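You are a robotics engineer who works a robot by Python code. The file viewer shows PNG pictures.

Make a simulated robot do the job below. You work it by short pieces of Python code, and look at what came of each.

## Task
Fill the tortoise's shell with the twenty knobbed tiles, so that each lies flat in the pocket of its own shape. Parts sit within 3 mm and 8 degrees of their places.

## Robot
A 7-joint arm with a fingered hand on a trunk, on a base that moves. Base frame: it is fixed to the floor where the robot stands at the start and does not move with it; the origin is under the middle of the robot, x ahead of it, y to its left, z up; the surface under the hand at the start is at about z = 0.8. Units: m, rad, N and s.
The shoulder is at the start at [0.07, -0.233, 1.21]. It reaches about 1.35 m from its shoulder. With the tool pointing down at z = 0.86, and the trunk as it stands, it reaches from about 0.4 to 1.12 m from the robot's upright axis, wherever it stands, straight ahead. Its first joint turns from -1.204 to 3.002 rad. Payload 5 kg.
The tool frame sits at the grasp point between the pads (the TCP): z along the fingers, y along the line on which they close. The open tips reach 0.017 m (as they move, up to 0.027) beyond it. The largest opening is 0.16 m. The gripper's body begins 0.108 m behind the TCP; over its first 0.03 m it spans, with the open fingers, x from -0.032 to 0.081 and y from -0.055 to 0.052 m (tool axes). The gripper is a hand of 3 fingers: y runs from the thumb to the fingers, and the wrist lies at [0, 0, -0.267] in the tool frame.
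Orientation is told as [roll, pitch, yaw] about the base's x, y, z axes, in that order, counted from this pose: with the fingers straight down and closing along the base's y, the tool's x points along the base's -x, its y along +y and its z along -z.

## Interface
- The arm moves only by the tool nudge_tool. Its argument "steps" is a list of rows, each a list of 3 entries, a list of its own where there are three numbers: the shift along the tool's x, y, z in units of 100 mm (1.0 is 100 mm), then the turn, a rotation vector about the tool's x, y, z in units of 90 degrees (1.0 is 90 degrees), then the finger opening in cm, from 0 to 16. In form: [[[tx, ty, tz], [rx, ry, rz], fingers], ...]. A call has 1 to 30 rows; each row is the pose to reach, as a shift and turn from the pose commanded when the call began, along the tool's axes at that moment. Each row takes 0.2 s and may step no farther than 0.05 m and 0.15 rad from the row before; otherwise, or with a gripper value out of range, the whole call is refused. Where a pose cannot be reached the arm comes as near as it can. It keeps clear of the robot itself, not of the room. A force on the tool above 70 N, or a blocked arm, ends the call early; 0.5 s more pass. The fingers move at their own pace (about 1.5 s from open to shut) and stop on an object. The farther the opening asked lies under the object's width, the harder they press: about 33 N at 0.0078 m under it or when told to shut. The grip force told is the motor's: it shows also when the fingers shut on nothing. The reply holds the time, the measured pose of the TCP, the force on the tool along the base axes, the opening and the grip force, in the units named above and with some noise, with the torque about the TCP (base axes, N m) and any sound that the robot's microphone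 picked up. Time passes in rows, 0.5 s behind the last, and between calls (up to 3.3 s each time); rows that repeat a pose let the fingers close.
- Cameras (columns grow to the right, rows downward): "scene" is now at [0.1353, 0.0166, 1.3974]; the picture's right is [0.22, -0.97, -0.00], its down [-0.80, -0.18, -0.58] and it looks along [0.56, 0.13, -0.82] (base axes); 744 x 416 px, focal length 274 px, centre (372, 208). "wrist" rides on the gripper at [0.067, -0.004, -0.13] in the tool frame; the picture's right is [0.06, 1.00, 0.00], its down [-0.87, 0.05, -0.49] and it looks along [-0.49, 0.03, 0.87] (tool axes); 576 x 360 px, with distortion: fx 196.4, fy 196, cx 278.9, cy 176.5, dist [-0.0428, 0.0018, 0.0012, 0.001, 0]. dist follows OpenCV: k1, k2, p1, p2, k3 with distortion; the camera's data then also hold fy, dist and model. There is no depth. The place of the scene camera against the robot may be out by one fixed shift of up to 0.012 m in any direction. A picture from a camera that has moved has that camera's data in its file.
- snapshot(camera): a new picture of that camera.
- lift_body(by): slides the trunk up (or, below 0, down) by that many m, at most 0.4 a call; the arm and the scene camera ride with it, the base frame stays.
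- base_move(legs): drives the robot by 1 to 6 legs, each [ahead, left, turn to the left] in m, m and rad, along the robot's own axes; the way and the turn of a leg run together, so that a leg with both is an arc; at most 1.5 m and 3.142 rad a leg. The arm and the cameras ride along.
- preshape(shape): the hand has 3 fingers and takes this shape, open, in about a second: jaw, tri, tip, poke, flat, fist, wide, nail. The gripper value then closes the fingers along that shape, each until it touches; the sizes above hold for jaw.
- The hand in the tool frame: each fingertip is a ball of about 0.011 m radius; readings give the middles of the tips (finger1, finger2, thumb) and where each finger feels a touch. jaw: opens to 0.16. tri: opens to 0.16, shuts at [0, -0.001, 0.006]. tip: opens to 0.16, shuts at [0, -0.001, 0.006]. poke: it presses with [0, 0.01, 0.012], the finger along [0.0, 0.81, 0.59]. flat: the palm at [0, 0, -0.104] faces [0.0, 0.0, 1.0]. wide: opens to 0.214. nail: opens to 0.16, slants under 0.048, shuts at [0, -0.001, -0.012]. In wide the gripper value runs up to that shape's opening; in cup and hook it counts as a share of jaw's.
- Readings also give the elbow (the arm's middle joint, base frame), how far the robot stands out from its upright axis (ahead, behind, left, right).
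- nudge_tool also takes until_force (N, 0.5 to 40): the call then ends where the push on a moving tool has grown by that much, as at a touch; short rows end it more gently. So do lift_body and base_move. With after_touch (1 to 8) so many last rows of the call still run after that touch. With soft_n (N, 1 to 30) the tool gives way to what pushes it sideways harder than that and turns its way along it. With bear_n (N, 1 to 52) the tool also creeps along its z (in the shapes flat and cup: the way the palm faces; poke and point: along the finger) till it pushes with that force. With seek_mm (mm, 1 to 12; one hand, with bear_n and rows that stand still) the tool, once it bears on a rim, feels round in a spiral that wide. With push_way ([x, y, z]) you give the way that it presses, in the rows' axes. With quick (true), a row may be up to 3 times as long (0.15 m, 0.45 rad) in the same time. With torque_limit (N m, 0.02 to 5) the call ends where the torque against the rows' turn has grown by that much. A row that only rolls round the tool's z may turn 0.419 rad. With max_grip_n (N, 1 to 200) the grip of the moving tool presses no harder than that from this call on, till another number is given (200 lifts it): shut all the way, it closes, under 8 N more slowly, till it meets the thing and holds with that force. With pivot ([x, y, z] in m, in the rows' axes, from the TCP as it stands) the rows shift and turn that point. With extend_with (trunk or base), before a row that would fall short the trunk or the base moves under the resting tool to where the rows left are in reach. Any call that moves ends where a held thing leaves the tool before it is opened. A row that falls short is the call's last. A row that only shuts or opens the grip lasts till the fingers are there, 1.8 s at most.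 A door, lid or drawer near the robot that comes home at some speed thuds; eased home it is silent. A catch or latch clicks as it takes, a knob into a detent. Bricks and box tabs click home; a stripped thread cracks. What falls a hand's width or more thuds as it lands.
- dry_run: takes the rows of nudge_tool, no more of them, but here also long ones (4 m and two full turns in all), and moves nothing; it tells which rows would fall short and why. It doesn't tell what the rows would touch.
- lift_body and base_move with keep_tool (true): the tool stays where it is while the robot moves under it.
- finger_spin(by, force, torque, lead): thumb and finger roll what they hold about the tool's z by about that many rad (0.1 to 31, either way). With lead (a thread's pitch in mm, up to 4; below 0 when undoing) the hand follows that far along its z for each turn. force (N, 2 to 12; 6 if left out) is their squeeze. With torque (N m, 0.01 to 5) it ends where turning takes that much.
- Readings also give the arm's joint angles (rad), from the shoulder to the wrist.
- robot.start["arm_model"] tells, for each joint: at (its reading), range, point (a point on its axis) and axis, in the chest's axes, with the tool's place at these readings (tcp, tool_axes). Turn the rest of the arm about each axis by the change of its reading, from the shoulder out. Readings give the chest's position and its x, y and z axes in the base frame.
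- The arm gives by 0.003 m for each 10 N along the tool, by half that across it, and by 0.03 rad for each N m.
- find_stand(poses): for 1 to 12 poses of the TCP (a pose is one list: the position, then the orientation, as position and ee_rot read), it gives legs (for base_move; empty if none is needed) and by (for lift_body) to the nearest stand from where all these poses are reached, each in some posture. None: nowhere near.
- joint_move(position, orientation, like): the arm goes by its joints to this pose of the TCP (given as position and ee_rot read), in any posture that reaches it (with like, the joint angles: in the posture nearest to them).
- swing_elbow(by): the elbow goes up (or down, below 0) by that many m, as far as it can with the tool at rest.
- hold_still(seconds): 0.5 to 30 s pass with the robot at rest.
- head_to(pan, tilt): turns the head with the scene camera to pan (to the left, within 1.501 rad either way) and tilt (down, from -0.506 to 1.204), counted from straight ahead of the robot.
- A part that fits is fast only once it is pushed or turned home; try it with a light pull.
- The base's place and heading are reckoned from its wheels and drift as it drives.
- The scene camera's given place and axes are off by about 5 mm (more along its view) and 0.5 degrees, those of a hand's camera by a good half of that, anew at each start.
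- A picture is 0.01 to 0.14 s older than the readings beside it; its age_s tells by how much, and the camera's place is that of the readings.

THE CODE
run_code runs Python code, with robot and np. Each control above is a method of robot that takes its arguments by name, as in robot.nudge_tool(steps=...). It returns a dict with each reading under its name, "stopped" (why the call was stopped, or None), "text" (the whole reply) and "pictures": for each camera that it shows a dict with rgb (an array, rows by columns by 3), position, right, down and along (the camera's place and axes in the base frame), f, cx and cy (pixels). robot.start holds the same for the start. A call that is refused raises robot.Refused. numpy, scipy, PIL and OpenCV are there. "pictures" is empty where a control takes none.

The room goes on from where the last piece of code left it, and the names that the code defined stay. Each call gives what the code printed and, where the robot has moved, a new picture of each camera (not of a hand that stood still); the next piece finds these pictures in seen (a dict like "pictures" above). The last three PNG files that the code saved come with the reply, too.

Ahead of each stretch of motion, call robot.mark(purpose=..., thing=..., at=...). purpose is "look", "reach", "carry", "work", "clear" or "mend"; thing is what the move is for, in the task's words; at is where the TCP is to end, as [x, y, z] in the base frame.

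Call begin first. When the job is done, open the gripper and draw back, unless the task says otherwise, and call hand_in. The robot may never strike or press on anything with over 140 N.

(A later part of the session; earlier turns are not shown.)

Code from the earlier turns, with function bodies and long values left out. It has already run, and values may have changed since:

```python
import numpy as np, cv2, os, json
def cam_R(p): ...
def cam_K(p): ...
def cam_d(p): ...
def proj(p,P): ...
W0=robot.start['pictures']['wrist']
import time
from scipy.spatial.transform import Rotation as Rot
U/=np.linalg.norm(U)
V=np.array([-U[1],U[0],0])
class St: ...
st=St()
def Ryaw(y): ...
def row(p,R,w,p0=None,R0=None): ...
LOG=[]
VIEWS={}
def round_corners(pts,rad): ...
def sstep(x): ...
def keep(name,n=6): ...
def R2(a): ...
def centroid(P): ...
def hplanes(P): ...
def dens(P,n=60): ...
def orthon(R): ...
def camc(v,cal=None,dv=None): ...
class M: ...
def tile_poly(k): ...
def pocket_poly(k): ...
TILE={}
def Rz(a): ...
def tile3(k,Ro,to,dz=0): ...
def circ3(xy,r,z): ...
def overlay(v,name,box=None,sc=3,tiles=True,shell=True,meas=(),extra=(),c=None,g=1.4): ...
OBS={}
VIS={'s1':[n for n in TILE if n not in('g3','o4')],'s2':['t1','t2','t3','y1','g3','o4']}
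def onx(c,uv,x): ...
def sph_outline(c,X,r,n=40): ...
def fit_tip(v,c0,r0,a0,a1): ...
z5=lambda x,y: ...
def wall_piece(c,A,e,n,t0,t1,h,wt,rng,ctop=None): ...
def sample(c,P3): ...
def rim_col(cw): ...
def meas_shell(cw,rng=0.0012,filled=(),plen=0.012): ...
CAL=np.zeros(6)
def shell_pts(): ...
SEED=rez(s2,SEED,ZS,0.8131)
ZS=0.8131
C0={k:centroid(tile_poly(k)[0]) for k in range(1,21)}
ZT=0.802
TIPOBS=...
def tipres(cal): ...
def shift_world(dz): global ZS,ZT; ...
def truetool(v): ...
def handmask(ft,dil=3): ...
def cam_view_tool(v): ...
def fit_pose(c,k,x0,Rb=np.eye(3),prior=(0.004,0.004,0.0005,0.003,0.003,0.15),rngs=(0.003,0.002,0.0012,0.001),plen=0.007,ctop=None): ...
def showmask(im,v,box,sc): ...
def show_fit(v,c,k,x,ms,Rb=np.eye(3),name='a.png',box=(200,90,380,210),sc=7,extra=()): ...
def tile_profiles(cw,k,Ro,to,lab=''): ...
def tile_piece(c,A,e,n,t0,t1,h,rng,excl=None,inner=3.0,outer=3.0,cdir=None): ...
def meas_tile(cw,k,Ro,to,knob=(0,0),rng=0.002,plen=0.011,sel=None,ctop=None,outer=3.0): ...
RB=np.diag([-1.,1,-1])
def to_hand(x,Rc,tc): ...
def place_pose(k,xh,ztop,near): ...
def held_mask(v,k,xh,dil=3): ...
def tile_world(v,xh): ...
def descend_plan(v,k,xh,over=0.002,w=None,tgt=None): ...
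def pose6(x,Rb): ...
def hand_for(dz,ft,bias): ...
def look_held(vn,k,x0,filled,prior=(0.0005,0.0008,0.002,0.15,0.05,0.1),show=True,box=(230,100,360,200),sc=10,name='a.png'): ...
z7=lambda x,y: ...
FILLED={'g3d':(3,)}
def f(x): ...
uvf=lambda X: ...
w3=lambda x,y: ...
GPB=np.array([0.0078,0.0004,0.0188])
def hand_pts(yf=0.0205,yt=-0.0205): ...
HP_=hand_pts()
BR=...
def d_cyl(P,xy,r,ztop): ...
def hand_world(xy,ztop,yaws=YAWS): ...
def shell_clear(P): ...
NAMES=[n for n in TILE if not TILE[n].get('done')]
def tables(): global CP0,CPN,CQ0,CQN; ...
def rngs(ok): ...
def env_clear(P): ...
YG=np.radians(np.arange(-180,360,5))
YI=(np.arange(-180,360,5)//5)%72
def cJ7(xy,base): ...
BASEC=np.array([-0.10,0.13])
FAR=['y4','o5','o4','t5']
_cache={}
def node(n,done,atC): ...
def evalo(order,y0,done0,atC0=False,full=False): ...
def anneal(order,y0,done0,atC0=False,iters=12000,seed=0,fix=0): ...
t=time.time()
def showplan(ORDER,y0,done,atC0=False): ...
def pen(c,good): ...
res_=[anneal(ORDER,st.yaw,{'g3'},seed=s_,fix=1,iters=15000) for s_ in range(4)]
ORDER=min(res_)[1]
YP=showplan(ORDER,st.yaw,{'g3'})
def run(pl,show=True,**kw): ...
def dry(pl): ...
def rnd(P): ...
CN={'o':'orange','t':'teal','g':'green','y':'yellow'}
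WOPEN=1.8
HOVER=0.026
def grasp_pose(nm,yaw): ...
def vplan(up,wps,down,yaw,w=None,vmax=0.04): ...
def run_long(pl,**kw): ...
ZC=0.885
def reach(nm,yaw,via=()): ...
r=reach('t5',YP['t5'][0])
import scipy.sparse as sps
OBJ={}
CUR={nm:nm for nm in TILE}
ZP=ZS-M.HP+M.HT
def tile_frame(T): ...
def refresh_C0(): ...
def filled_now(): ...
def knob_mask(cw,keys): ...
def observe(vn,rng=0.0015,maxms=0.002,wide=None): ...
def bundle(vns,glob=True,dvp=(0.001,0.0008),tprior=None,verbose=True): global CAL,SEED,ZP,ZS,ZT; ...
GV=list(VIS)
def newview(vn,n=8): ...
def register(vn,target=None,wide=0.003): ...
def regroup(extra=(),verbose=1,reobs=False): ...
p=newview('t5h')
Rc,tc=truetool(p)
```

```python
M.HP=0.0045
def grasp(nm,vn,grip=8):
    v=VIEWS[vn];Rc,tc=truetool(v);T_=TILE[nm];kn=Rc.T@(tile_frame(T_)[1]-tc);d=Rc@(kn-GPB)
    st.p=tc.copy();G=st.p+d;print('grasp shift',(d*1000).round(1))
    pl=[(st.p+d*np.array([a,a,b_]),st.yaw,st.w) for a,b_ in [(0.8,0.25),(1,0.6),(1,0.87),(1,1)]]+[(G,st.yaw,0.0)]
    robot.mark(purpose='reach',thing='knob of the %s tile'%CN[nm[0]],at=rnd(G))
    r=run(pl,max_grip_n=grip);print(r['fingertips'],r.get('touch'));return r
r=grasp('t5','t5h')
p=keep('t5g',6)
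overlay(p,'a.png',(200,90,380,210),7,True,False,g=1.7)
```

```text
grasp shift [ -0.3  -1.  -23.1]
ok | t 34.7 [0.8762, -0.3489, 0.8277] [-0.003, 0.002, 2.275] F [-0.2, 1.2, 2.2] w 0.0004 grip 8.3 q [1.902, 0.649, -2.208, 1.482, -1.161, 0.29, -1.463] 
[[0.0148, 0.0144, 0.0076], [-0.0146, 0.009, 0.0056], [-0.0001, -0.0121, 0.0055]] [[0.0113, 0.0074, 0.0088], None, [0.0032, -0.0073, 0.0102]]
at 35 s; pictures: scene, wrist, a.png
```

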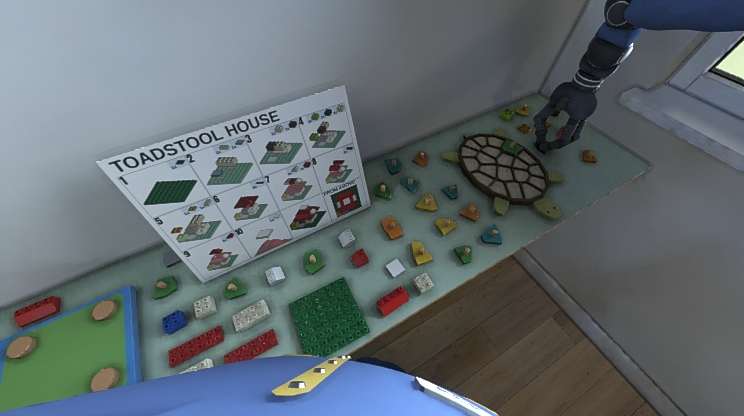

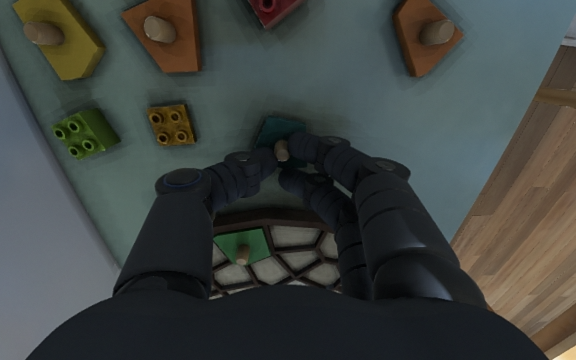

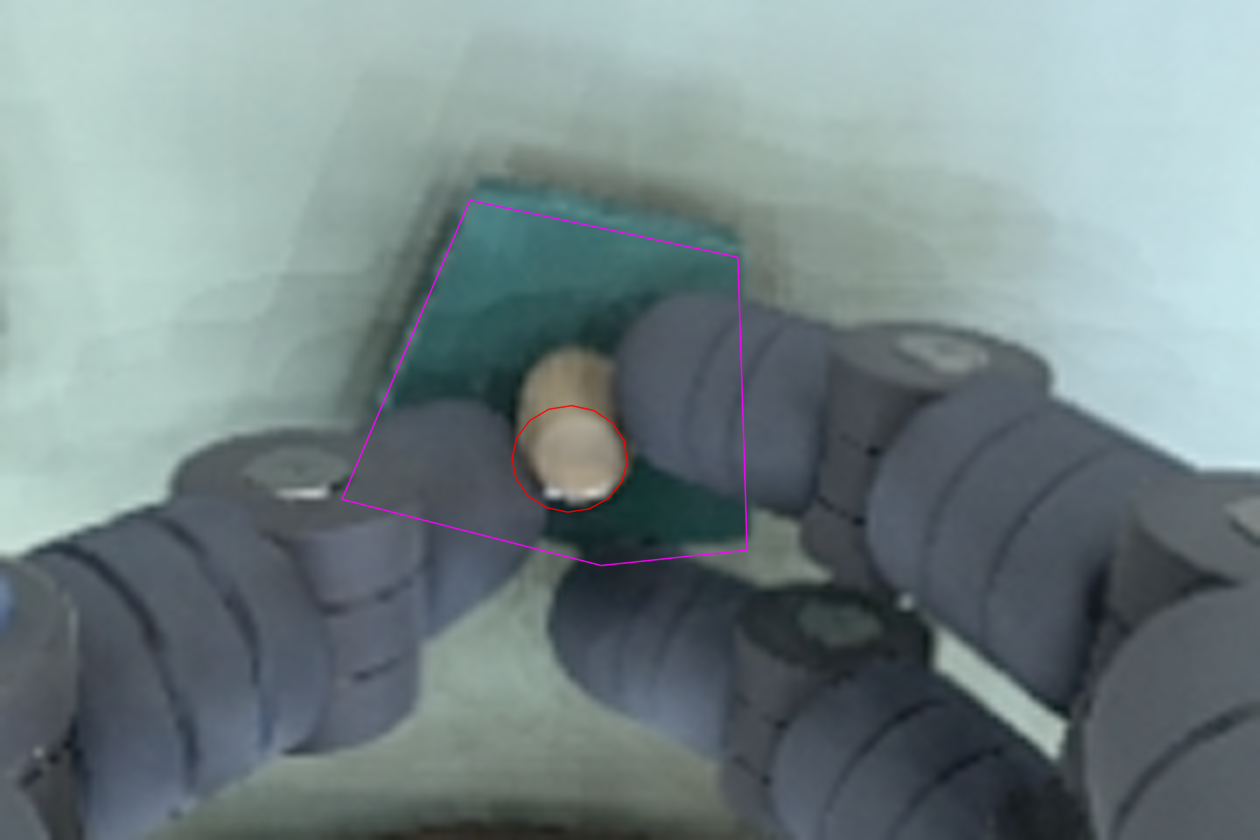

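```python
HOVP=0.005
def inhand0(nm,vn):
    "in-hand pose just after the grip, the tile still on the table"
    v=VIEWS[vn];v['hmask']=handmask(v['read']['fingertips'],2);v['mask']=v['hmask'];T_=TILE[nm]
    x0=np.r_[GPB,0,0,T_['th']-v['read']['ee_rot'][2]]
    x,ms,sg=fit_pose(cam_view_tool(v),T_['k'],x0,RB,prior=(0.002,0.003,0.0007,0.01,0.01,0.1))
    print('in hand',(x*[1000,1000,1000,57.3,57.3,57.3]).round(1),'turned',round(np.degrees(x[5]-x0[5]),1),'n',len(ms));return x
def carry(nm,xh,near,via=()):
    k=TILE[nm]['k'];P,yw=place_pose(k,xh,ZS+HOVP+M.HT,near);yw-=0.003
    pl=vplan(0.025,[np.r_[st.p[:2],ZC+0.005]]+list(via)+[np.r_[P[:2],ZC+0.008],P],0.02,yw)
    if not dry(pl[::2]+pl[-1:]): raise Exception('out of reach')
    TILE[nm]['held']=True
    robot.mark(purpose='carry',thing='%s tile to its pocket'%CN[nm[0]],at=rnd(P-[0,0,0.009]));print('rows',len(pl))
    r=run_long(pl);print(r['fingertips'],r.get('touch'));return r
def look_held(vn,nm,x0,prior=(0.0015,0.002,0.001,0.04,0.04,0.1),box=(225,100,345,195),sc=9,name='a.png'):
    k=TILE[nm]['k'];p=newview(vn);p['mask']=p['hmask']|held_mask(p,k,x0);p['cover']=(k,)
    register(vn)
    x,ms,sg=fit_pose(dict(cam_view_tool(p),mask=p['hmask']),k,x0,RB,prior=prior);p['xh']=x
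    tw,a,Rw=tile_world(p,x);Rc,tc=truetool(p);bot=tw-Rw[:,2]*M.HT;sc_=np.array([1000,1000,1000,57.3,57.3,57.3])
    print('hand',(x*sc_).round(1),'+-',(sg*sc_).round(1) if sg is not None else None,'n',len(ms),'edges',len({m['lab'] for m in ms}),'rms',round(np.std([m.get('res',0) for m in ms])*1000,2))
    print('underside err mm',((bot[:2]-C0[k])*1000).round(2),'above floor',round((tw[2]-ZP)*1000,1),'deg',round(np.degrees(a),2),'tilt deg',np.degrees(Rw[:2,2]).round(1),'tool-cmd',((tc-st.p)*1000).round(1))
    P=pocket_poly(k)[0]
    p['im']=show_fit(dict(p,mask=p['hmask']),cam_view_tool(p),k,x,ms,RB,extra=[((np.c_[P,np.full(len(P),ZS)]-tc)@Rc,(255,255,0))],box=box,sc=sc,name=name)
    return p,x
xh=inhand0('t5','t5g')
r=carry('t5',xh,YP['t5'][1])
p,x1=look_held('t5p','t5',xh)
```

```text
in hand [ 8.2  1.6 18.8 -0.   0.   1.5] turned -0.2 n 7
rows 22
ok | t 39.4 [0.8626, -0.2104, 0.8513] [0.003, -0.001, -0.022] F [-0.3, 0.1, 0.6] w 0.0 grip 8.2 q [1.838, 0.539, -2.021, 1.534, -1.267, 0.234, 1.002] 
[[0.0148, 0.0137, 0.0071], [-0.0152, 0.0057, 0.0031], [-0.0001, -0.0121, 0.0055]] [[0.0114, 0.0072, 0.0076], None, [0.0056, -0.0039, 0.0074]]
  t5p n/mad shell,table,placed [(53, 0.19), (11, 0.06), (11, 0.05)] dv [ 0.2 -0.8 -2.2 -0.9  0.4 -1.2]
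hand [ 8.7  2.7 18.8  0.1 -0.2  5. ] +- [0.2 0.4 0.9 1.9 1.6 0.5] n 8 edges 3 rms 0.02
underside err mm [-1.67  0.03] above floor 9.7 deg 3.61 tilt deg [-0.2 -0.3] tool-cmd [-1.3 -1.2  0.8]
at 39 s; pictures: scene, wrist, a.png
```

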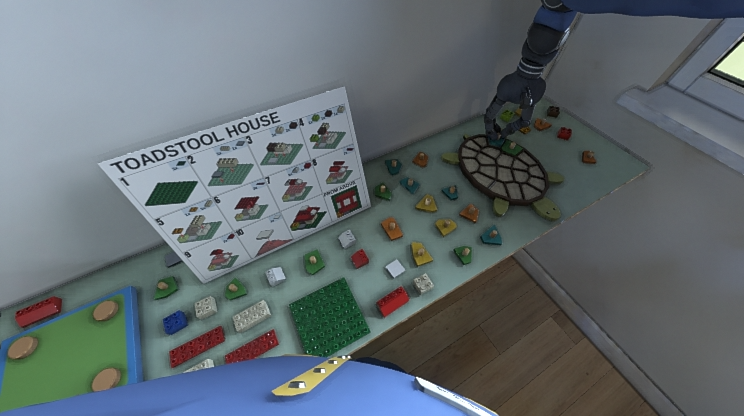

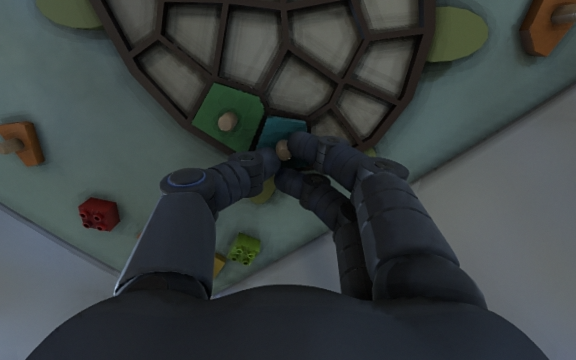

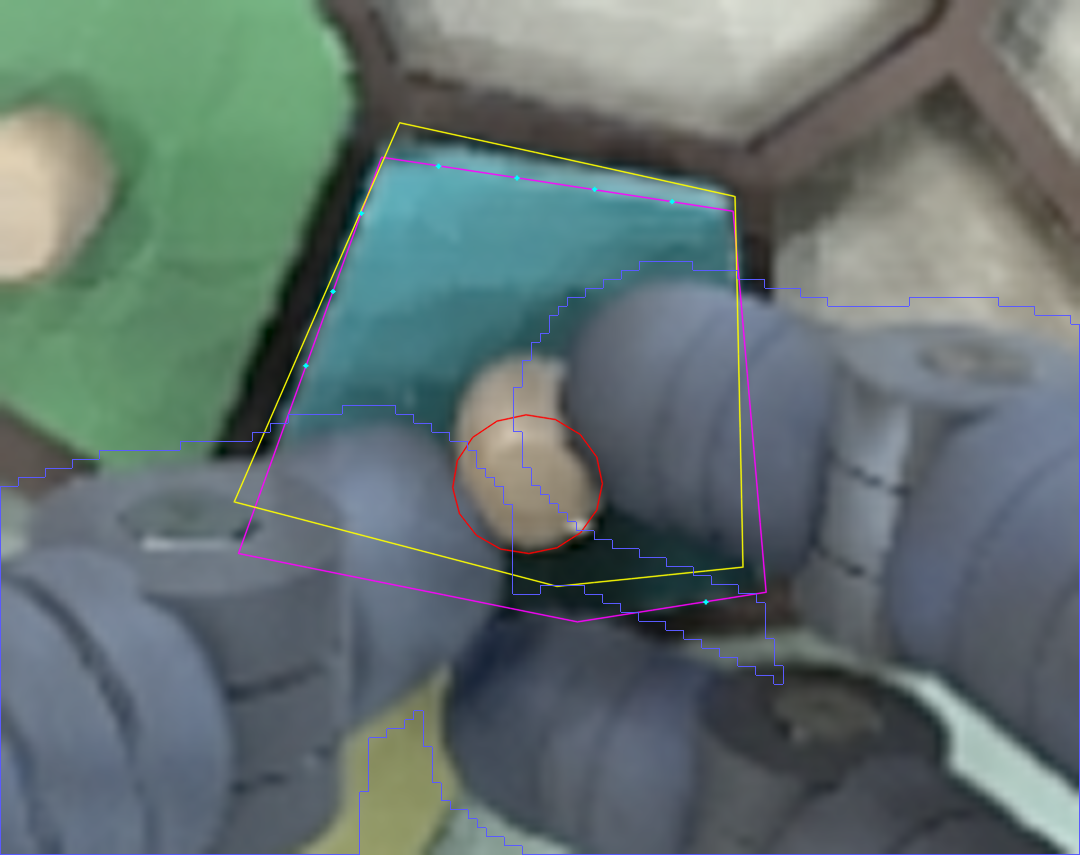

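```python
r=robot.hold_still(seconds=1.0);st.last=r;print(r['fingertips'],r.get('touch'),r['grasp_force'])
p,x2=look_held('t5p2','t5',x1)
```

```text
[[0.0148, 0.0137, 0.0071], [-0.0152, 0.0057, 0.0031], [-0.0001, -0.0121, 0.0055]] [[0.0099, 0.0072, 0.0069], None, [0.0053, -0.0039, 0.0064]] 7.6
  t5p2 n/mad shell,table,placed [(53, 0.2), (11, 0.05), (11, 0.07)] dv [ 0.1 -0.7 -2.3 -1.1  0.3 -0.8]
hand [ 8.8  2.7 18.6 -0.2 -0.7  4.8] +- [0.2 0.4 0.9 1.9 1.6 0.5] n 8 edges 3 rms 0.04
underside err mm [-1.6  -0.47] above floor 9.5 deg 3.39 tilt deg [-0.7  0. ] tool-cmd [-1.2 -1.6  0.4]
at 40 s; pictures: scene, wrist, a.png
```

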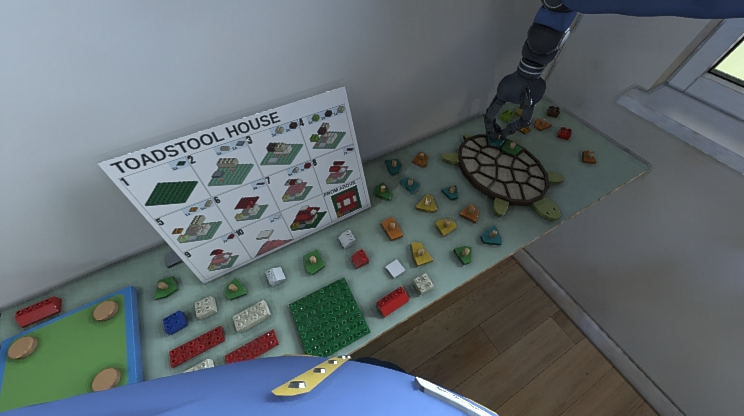

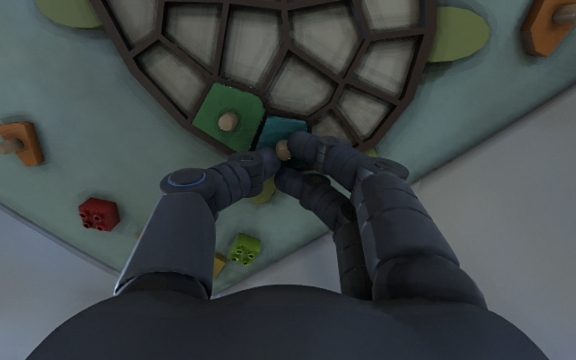

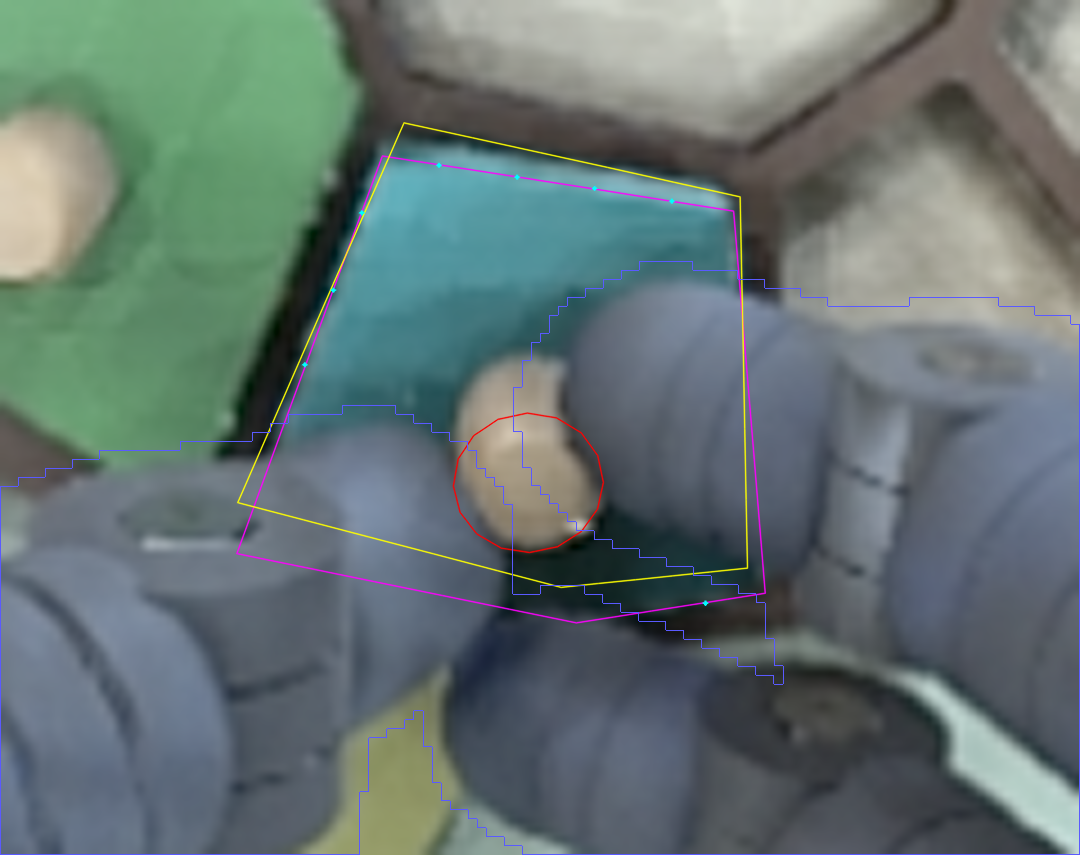

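```python
def lower(nm,v,xh,over=0.002,force=3.5):
    k=TILE[nm]['k'];tw,a,Rw=tile_world(v,xh);Rc,tc=truetool(v);st.p=tc.copy()
    ref=tw-Rw[:,2]*M.HT*0.7
    d=np.r_[C0[k],ref[2]]+Rz(-a)@(tc-ref)-tc;drop=tw[2]-ZP;gap=max(tw[2]-M.HT-ZS,0.001)
    zs=[gap*0.15,gap*0.4,gap*0.65]+list(np.arange(gap*0.65+0.0014,drop+over+0.0007,0.0014))
    pl=[(st.p+d*f_-[0,0,z],st.yaw-a*f_,st.w) for z,f_ in zip(zs,[0.65]+[1]*30)]
    robot.mark(purpose='carry',thing='%s tile into its pocket'%CN[nm[0]],at=rnd(st.p+d-[0,0,drop]))
    r=run(pl,until_force=force);print('expected z',round(tc[2]-drop,4),r['fingertips'],r.get('touch'));return r
r=lower('t5',p,x2)
p,x3=look_held('t5d','t5',x2)
```

```text
stopped in row 9: the force on the tool changed by as much a | t 42.8 [0.8631, -0.2108, 0.8429] [-0.005, -0.002, -0.085] F [-0.9, -0.2, 0.0] w 0.0 grip 8.1 q [1.822, 0.538, -2.014, 1.525, -1.271, 0.22, 1.058] 
expected z 0.8417 [[0.0148, 0.0137, 0.0071], [-0.0152, 0.0057, 0.0031], [-0.0001, -0.0121, 0.0055]] [[0.0109, 0.0074, 0.0071], None, [0.0045, -0.0042, 0.0063]]
  t5d n/mad shell,table,placed [(51, 0.19), (10, 0.07), (11, 0.07)] dv [ 0.  -1.6 -0.8 -2.  -0.4  0.3]
hand [ 8.7  3.1 18.6 -0.7 -0.7  4.7] +- [0.2 0.4 0.9 1.9 1.6 0.6] n 8 edges 3 rms 0.06
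underside err mm [ 0.19 -0.34] above floor 0.8 deg -0.16 tilt deg [-0.6  0.8] tool-cmd [-0.3 -0.5 -0.4]
at 43 s; pictures: scene, wrist, a.png
```

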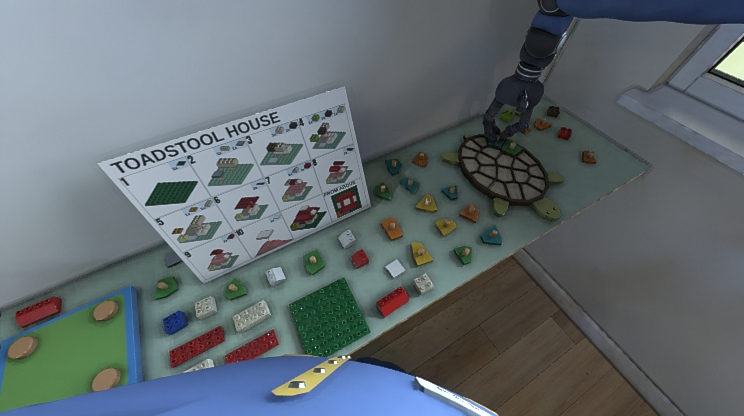

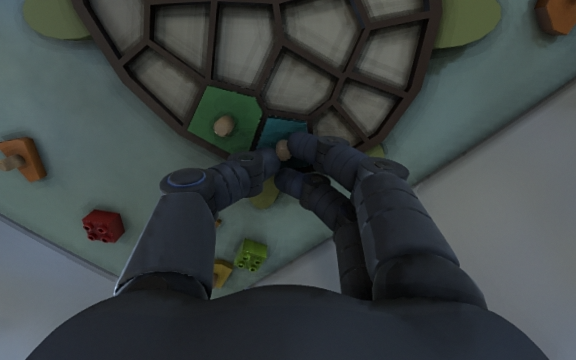

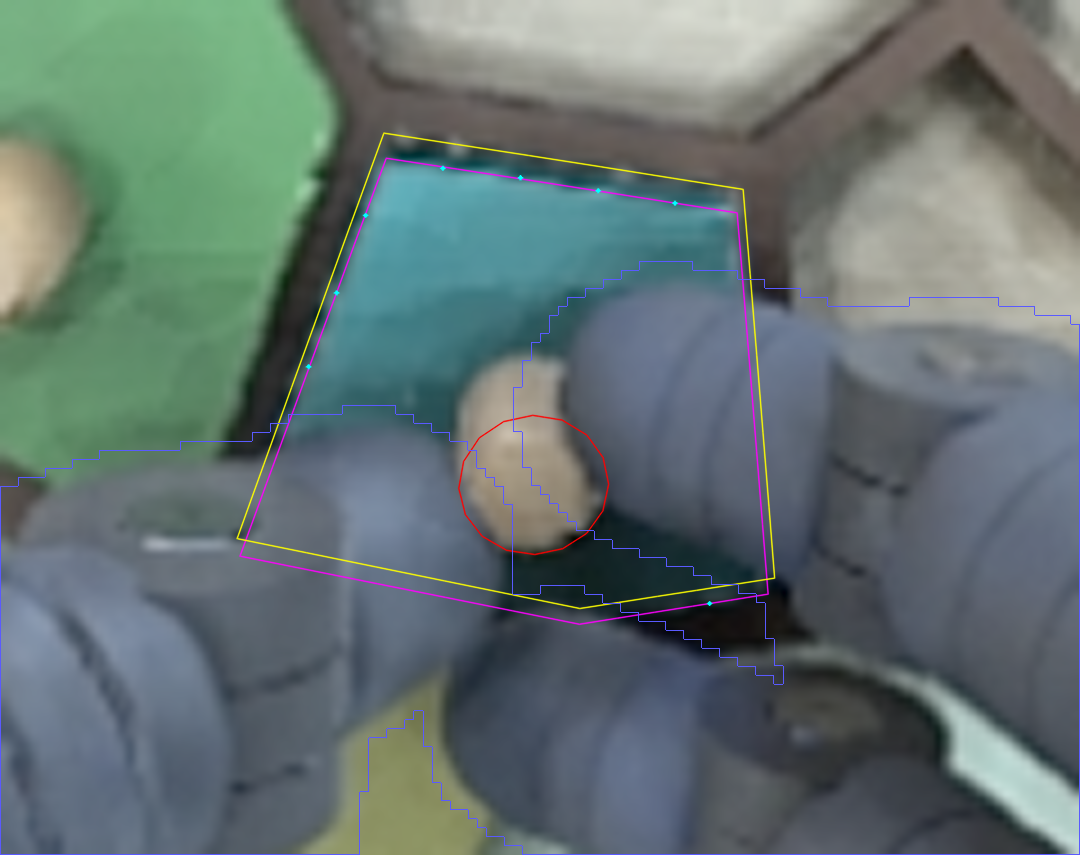

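```python
def release(nm,xh,vprev,name='b.png'):
    k=TILE[nm]['k'];tw,a,Rw=tile_world(vprev,xh);st.p=truetool(vprev)[1].copy()
    robot.mark(purpose='clear',thing='%s tile'%CN[nm[0]],at=rnd(st.p))
    r=run([(st.p,st.yaw,WOPEN)]);print(r['fingertips'],r.get('touch'))
    vn=nm+'r';p=newview(vn);p['mask']=p['hmask']|held_mask(p,k,xh,5);p['cover']=(k,);register(vn)
    x0=np.r_[tw[:2],ZP,0,0,a];ht=M.HT;M.HT=ZP-ZS+0.001
    try: x,ms,sg=fit_pose(dict(camc(p),mask=p['hmask']),k,x0,prior=(0.0015,0.0015,0.002,0.05,0.05,0.04),rngs=(0.002,0.0012,0.001))
    finally: M.HT=ht
    e=x-np.r_[C0[k],ZP,0,0,0];print('placed: err mm',(e[:3]*1000).round(1),'tilt,turn deg',np.degrees(e[3:]).round(1),'n',len(ms))
    P=pocket_poly(k)[0]
    p['im']=show_fit(dict(p,mask=p['hmask']),camc(p),k,x,ms,extra=[(np.c_[P,np.full(len(P),ZS)],(255,255,0))],box=(225,100,345,195),sc=9,name=name)
    TILE[nm]['held']=False;OBJ[nm+'P']=dict(k=k,xy=C0[k]+np.clip(e[:2],-0.001,0.001),th=float(np.clip(x[5],-0.04,0.04)),lvl='P',knob=np.zeros(2));CUR[nm]=nm+'P';TILE[nm]=OBJ[nm+'P']
    p['objs'].append(nm+'P');p['mask']=p['hmask'];p['cover']=();observe(vn,0.0012);bundle([vn],glob=False,tprior=lambda n:[0.001,0.001,0.03] if n==nm+'P' else [0.0003,0.0003,0.01],verbose=False)
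    st.p=truetool(p)[1].copy();return e
e=release('t5',x3,p)
```

```text
ok | t 44.1 [0.8631, -0.2108, 0.843] [-0.005, -0.002, -0.085] F [-0.2, -1.0, 0.2] w 0.0192 grip 0.1 q [1.822, 0.538, -2.014, 1.525, -1.271, 0.22, 1.058] 
[[0.0149, 0.0198, 0.0062], [-0.015, 0.0197, 0.0061], [-0.0004, -0.0209, 0.0056]] None
  t5r n/mad shell,table,placed [(49, 0.18), (10, 0.06), (10, 0.05)] dv [ 0.  -1.5 -0.9 -2.  -0.4  0.2]
placed: err mm [-0.5  0.1  0.7] tilt,turn deg [-1.5 -0.8 -1.3] n 9
at 44 s; pictures: scene, wrist, b.png
```

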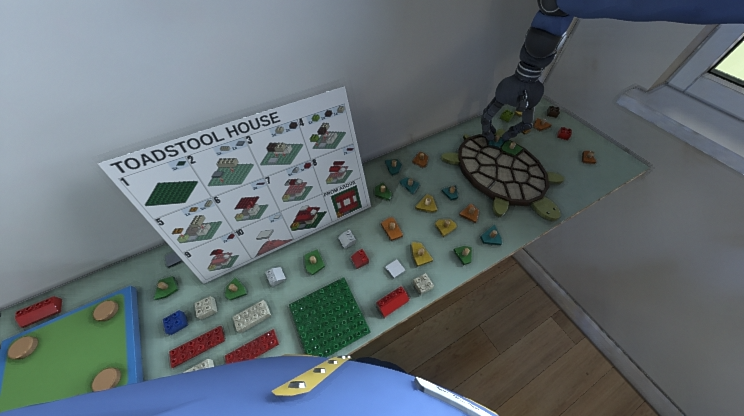

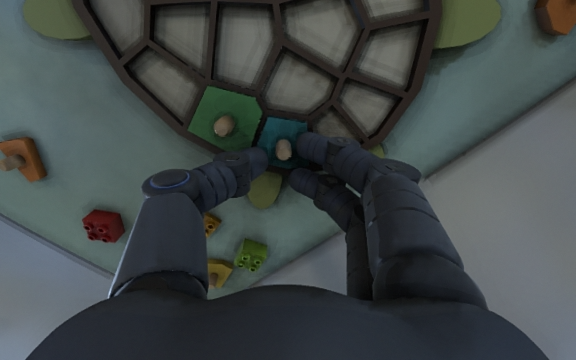

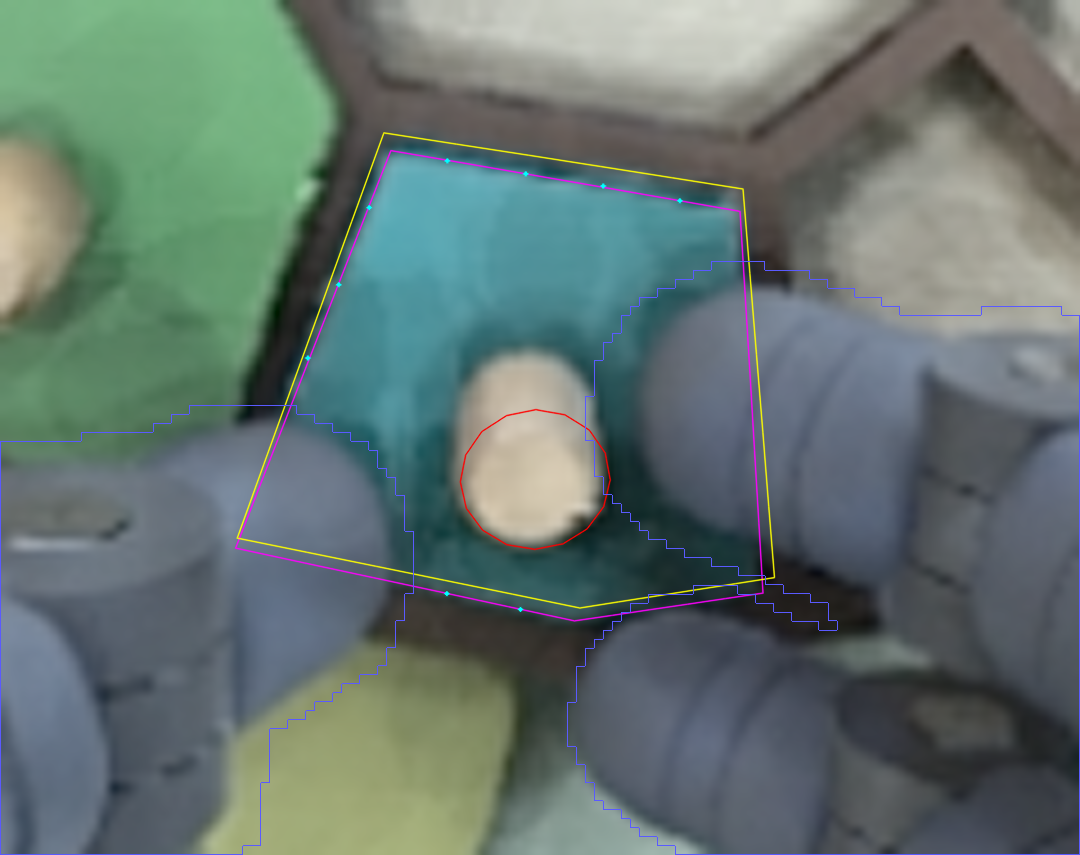

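```python
M.KR=0.0061
def check(pl,own=None,xh=None):
    ps=[(st.p,st.yaw)]+[(p,y) for p,y,w in pl];best=(1,None);bk=(1,None)
    for i in range(len(ps)-1):
        for f_ in (0.5,1):
            p=ps[i][0]+(ps[i+1][0]-ps[i][0])*f_;y=ps[i][1]+(ps[i+1][1]-ps[i][1])*f_;P=HP_[:,:3]@Ryaw(y).T+p;rad=HP_[:,3]
            if xh is not None:
                Ro,to=pose6(xh,RB);Q=dens(tile3(TILE[own]['k'],np.eye(3),np.zeros(3))[:,:2],24);Q=(np.c_[Q,np.full(24,-M.HT)]@Ro.T+to)@Ryaw(y).T+p
                P=np.r_[P,Q];rad=np.r_[rad,np.zeros(24)]
            d=(env_clear(P)-rad).min()
            if d<best[0]: best=(d,i)
            for m,T_ in TILE.items():
                if m==own or T_.get('held') or np.linalg.norm(T_['xy']-p[:2])>0.12: continue
                if xh is None and np.linalg.norm(T_['xy']-(st.p+Ryaw(st.yaw)@GPB)[:2])<0.006: continue
                d=(d_cyl(P,T_['xy'],M.KR,tile_frame(T_)[1][2]+M.KH)-rad).min()
                if d<bk[0]: bk=(d,(i,m))
    print('clearance: room %.1f mm at row %s, knobs %.1f mm at %s'%(best[0]*1000,best[1],bk[0]*1000,bk[1]))
    if best[0]<0.004 or bk[0]<0.002: raise Exception('too close')
def reach(nm,yaw,via=(),go=True):
    G=grasp_pose(nm,yaw);H=G+[0,0,HOVER]
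    pl=vplan(0.022,[np.r_[st.p[:2],ZC+0.005]]+list(via)+[np.r_[H[:2],ZC],H],0.008,yaw,WOPEN);check(pl,nm)
    if not dry(pl[::2]+pl[-1:]): raise Exception('out of reach')
    if not go: return pl
    robot.mark(purpose='reach',thing='knob of the %s tile'%CN[nm[0]],at=rnd(G))
    return run_long(pl)
def carry(nm,xh,near,via=(),go=True):
    k=TILE[nm]['k'];P,yw=place_pose(k,xh,ZS+HOVP+M.HT,near)
    pl=vplan(0.025,[np.r_[st.p[:2],ZC+0.005]]+list(via)+[np.r_[P[:2],ZC+0.008],P],0.02,yw);check(pl,nm,xh)
    if not dry(pl[::2]+pl[-1:]): raise Exception('out of reach')
    if not go: return pl
    TILE[nm]['held']=True
    robot.mark(purpose='carry',thing='%s tile to its pocket'%CN[nm[0]],at=rnd(P-[0,0,0.009]))
    r=run_long(pl);r=robot.hold_still(seconds=0.5);st.last=r;print(r['fingertips'],r.get('touch'));return r
def look_tile(nm,name='c.png'):
    vn=nm+'h';p=newview(vn,6);register(vn,nm);T_=TILE[nm];ms=[m for m in OBS[vn] if m['obj']==nm]
    Rc,tc=truetool(p);kn=Rc.T@(tile_frame(T_)[1]-tc)
    print('knob in tool',(kn*1000).round(1),'tool-cmd',((tc-st.p)*1000).round(1),'n',len(ms),'edges',len({m['lab'] for m in ms}),'rms',round(np.std([m['res'] for m in ms])*1000,2) if ms else None,'z sd',round(p['sg'][5]*1000,2))
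    p['im']=overlay(p,name,(130,40,430,260),4,True,True,meas=OBS[vn],g=1.6)
    return len({m['lab'] for m in ms})>=2 and len(ms)>=4 and np.std([m['res'] for m in ms])<0.0004 and np.linalg.norm(kn[:2]-GPB[:2])<0.006
def fetch(nm,via=(),via2=None):
    a,b_=YP[nm];reach(nm,a,via)
    if not look_tile(nm): raise Exception('look at the tile')
    return take(nm,via[::-1] if via2 is None else via2)
def take(nm,via2=()):
    r=grasp(nm,nm+'h');t=r.get('touch')
    if not t or t[0] is None or t[2] is None or r['grasp_force']<5: raise Exception('grip unclear')
    keep(nm+'g',4);xh=inhand0(nm,nm+'g');xh=xh+SETTLE
    carry(nm,xh,YP[nm][1],via2)
    return look_held(nm+'p',nm,xh)
SETTLE=np.array([0.0004,0.0008,0,0,0,0.03])
p,x1=fetch('o1')
```

```text
clearance: room 27.6 mm at row 10, knobs 15.2 mm at (0, 'g3')
ok | t 47.0 [0.7507, 0.0062, 0.8525] [-0.002, 0.005, 0.357] F [-0.2, -0.1, 0.3] w 0.0192 grip 0.1 q [1.868, 0.304, -1.991, 1.745, -1.204, 0.22, 1.066] 
  o1h n/mad shell,table,placed [(43, 0.19), (29, 0.14), (14, 0.28)] dv [-2.4 -0.8  0.5 -0.5  0.2 -0.3]
knob in tool [ 8.2  0.  44.1] tool-cmd [ 0.4 -0.3 -0.8] n 8 edges 4 rms 0.19 z sd 0.14
grasp shift [ -0.4  -0.6 -25.3]
ok | t 49.1 [0.7494, 0.0044, 0.8279] [-0.002, 0.005, 0.357] F [0.2, 0.0, 1.6] w 0.0104 grip 7.6 q [1.836, 0.302, -2.002, 1.738, -1.19, 0.188, 1.063] 
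[[0.0152, 0.014, 0.0055], [-0.0153, 0.0113, 0.0059], [0.0008, -0.0197, 0.0055]] [[0.0132, 0.0094, 0.0156], None, [0.0034, -0.0234, 0.0191]]
in hand [ 8.000e+00  2.000e-01  1.900e+01  0.000e+00  1.000e-01 -1.037e+02] turned -0.5 n 8
clearance: room 28.2 mm at row 0, knobs 16.2 mm at (15, 't5')
ok | t 52.8 [0.8082, -0.1886, 0.8525] [0.0, 0.004, 1.782] F [-0.7, 0.1, 0.1] w 0.0047 grip 3.4 q [1.97, 0.51, -2.208, 1.709, -1.101, 0.279, -0.628] 
[[0.0147, 0.0126, 0.0065], [-0.0144, 0.0072, 0.0052], [-0.0002, -0.0163, 0.0041]] [[0.0113, 0.0034, 0.006], None, [0.0052, -0.0074, 0.0051]]
  o1p n/mad shell,table,placed [(68, 0.12), (9, 0.06), (28, 0.1)] dv [-0.6  2.1 -0.9  1.1 -0.7 -1.4]
hand [  7.7  -0.5  18.7  -1.1   0.8 -96.5] +- [0.4 0.4 1.  2.1 2.1 0.7] n 6 edges 3 rms 0.08
underside err mm [2.91 1.85] above floor 9.4 deg 5.53 tilt deg [-1.3  0.7] tool-cmd [1.1 1.1 0.1]
at 53 s; pictures: scene, wrist, c.png, a.png
```

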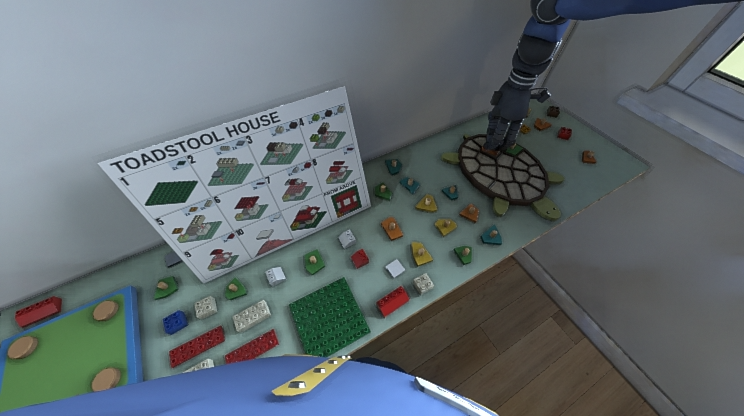

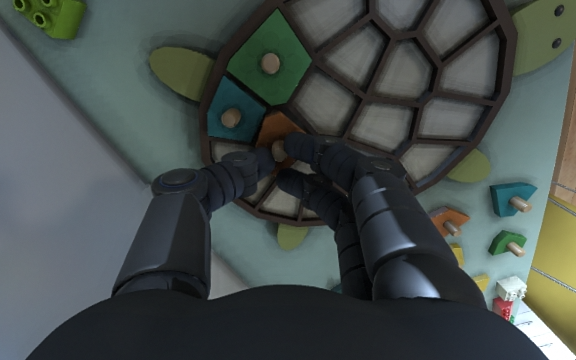

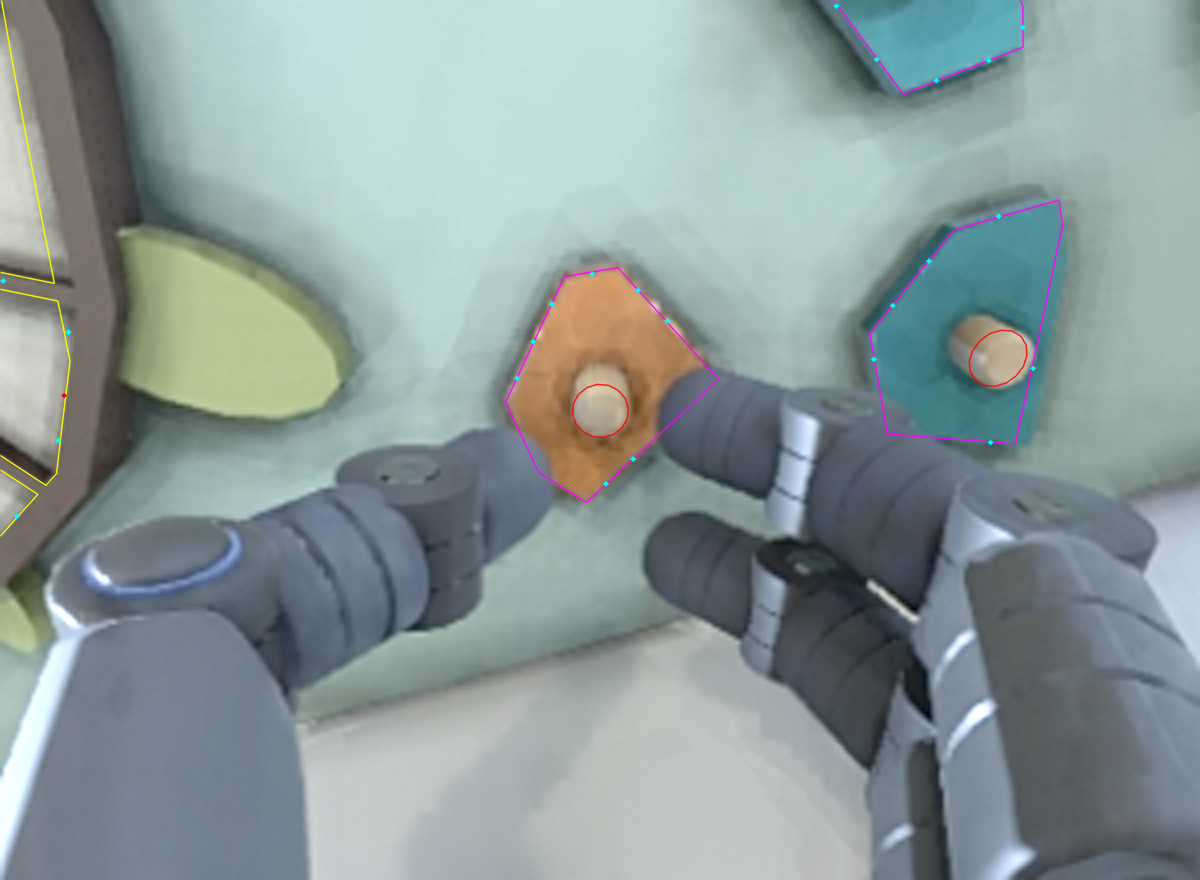

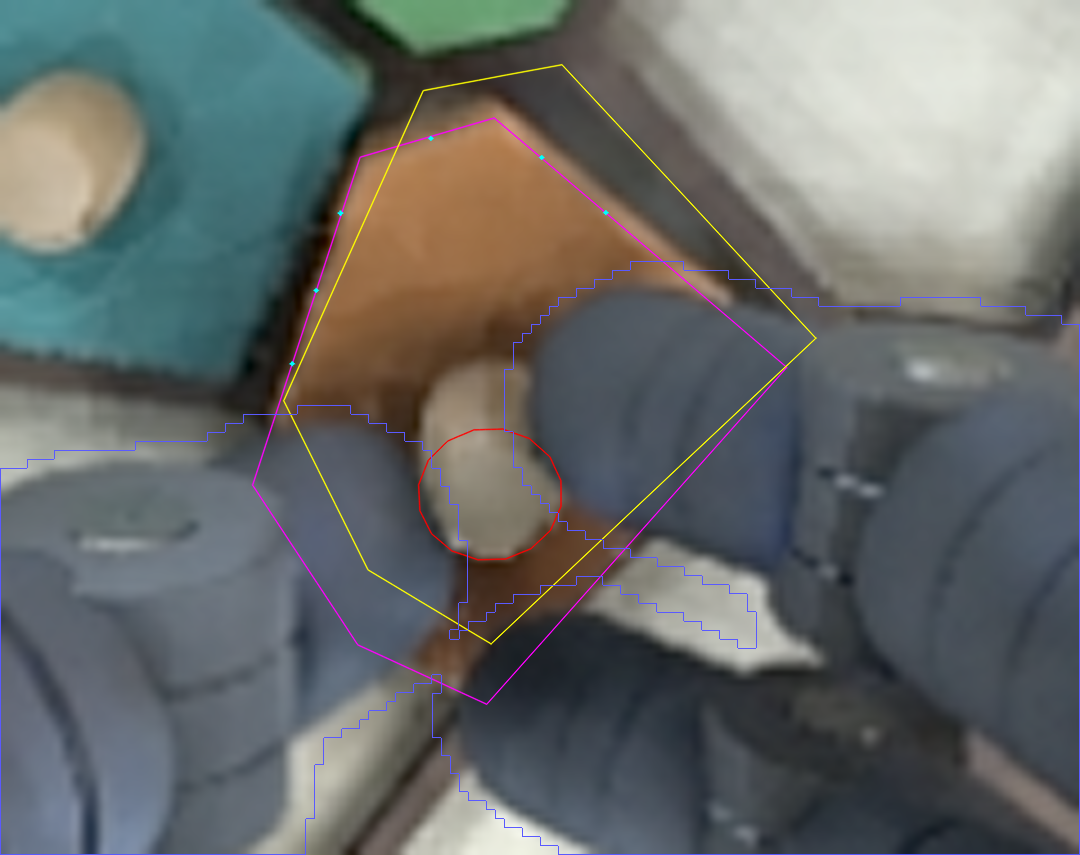

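```python
def put(nm,p,x1,auto=True):
    r=lower(nm,p,x1);q,x3=look_held(nm+'d',nm,x1,prior=(0.0008,0.001,0.0008,0.08,0.08,0.06))
    tw,a,Rw=tile_world(q,x3)
    if auto and tw[2]-ZP<0.0022 and np.linalg.norm(Rw[:2,2])<0.05:
        e=release(nm,x3,q);return True,q,x3
    print('NOT RELEASED');return False,q,x3
ok,q,x3=put('o1',p,x1)
```

```text
stopped in row 9: the force on the tool changed by as much a | t 55.8 [0.8077, -0.1898, 0.8425] [0.002, 0.0, 1.686] F [0.5, -0.4, 0.6] w 0.0048 grip 5.1 q [1.957, 0.515, -2.206, 1.709, -1.094, 0.269, -0.534] 
expected z 0.8418 [[0.015, 0.0105, 0.0064], [-0.0148, 0.006, 0.0043], [-0.0006, -0.0153, 0.0048]] [[0.0109, 0.0041, 0.0049], None, [0.0038, -0.0088, 0.006]]
  o1d n/mad shell,table,placed [(69, 0.14), (12, 0.21), (26, 0.09)] dv [ 0.3  0.3  0.7 -0.7  0.  -0.6]
hand [  7.4  -0.3  18.6  -0.3  -0.3 -96.5] +- [0.5 0.6 0.8 3.  3.1 0.7] n 6 edges 3 rms 0.01
underside err mm [-0.45  0.49] above floor -0.6 deg 0.03 tilt deg [-0.1 -0.3] tool-cmd [ 0.4  0.8 -1.4]
ok | t 57.1 [0.8075, -0.1898, 0.8424] [0.002, 0.0, 1.686] F [0.6, 0.0, 0.4] w 0.0177 grip 0.1 q [1.957, 0.515, -2.208, 1.71, -1.094, 0.269, -0.534] 
[[0.0143, 0.0207, 0.0064], [-0.0148, 0.0193, 0.0053], [-0.0001, -0.0219, 0.005]] [[0.0149, 0.0184, 0.0183], None, None]
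  o1r n/mad shell,table,placed [(70, 0.14), (12, 0.2), (24, 0.08)] dv [-0.   0.3  1.1 -0.7  0.2 -0.6]
placed: err mm [-0.6  0.5  0. ] tilt,turn deg [-0.7 -0.1 -0.3] n 11
at 57 s; pictures: scene, wrist, a.png, b.png
```

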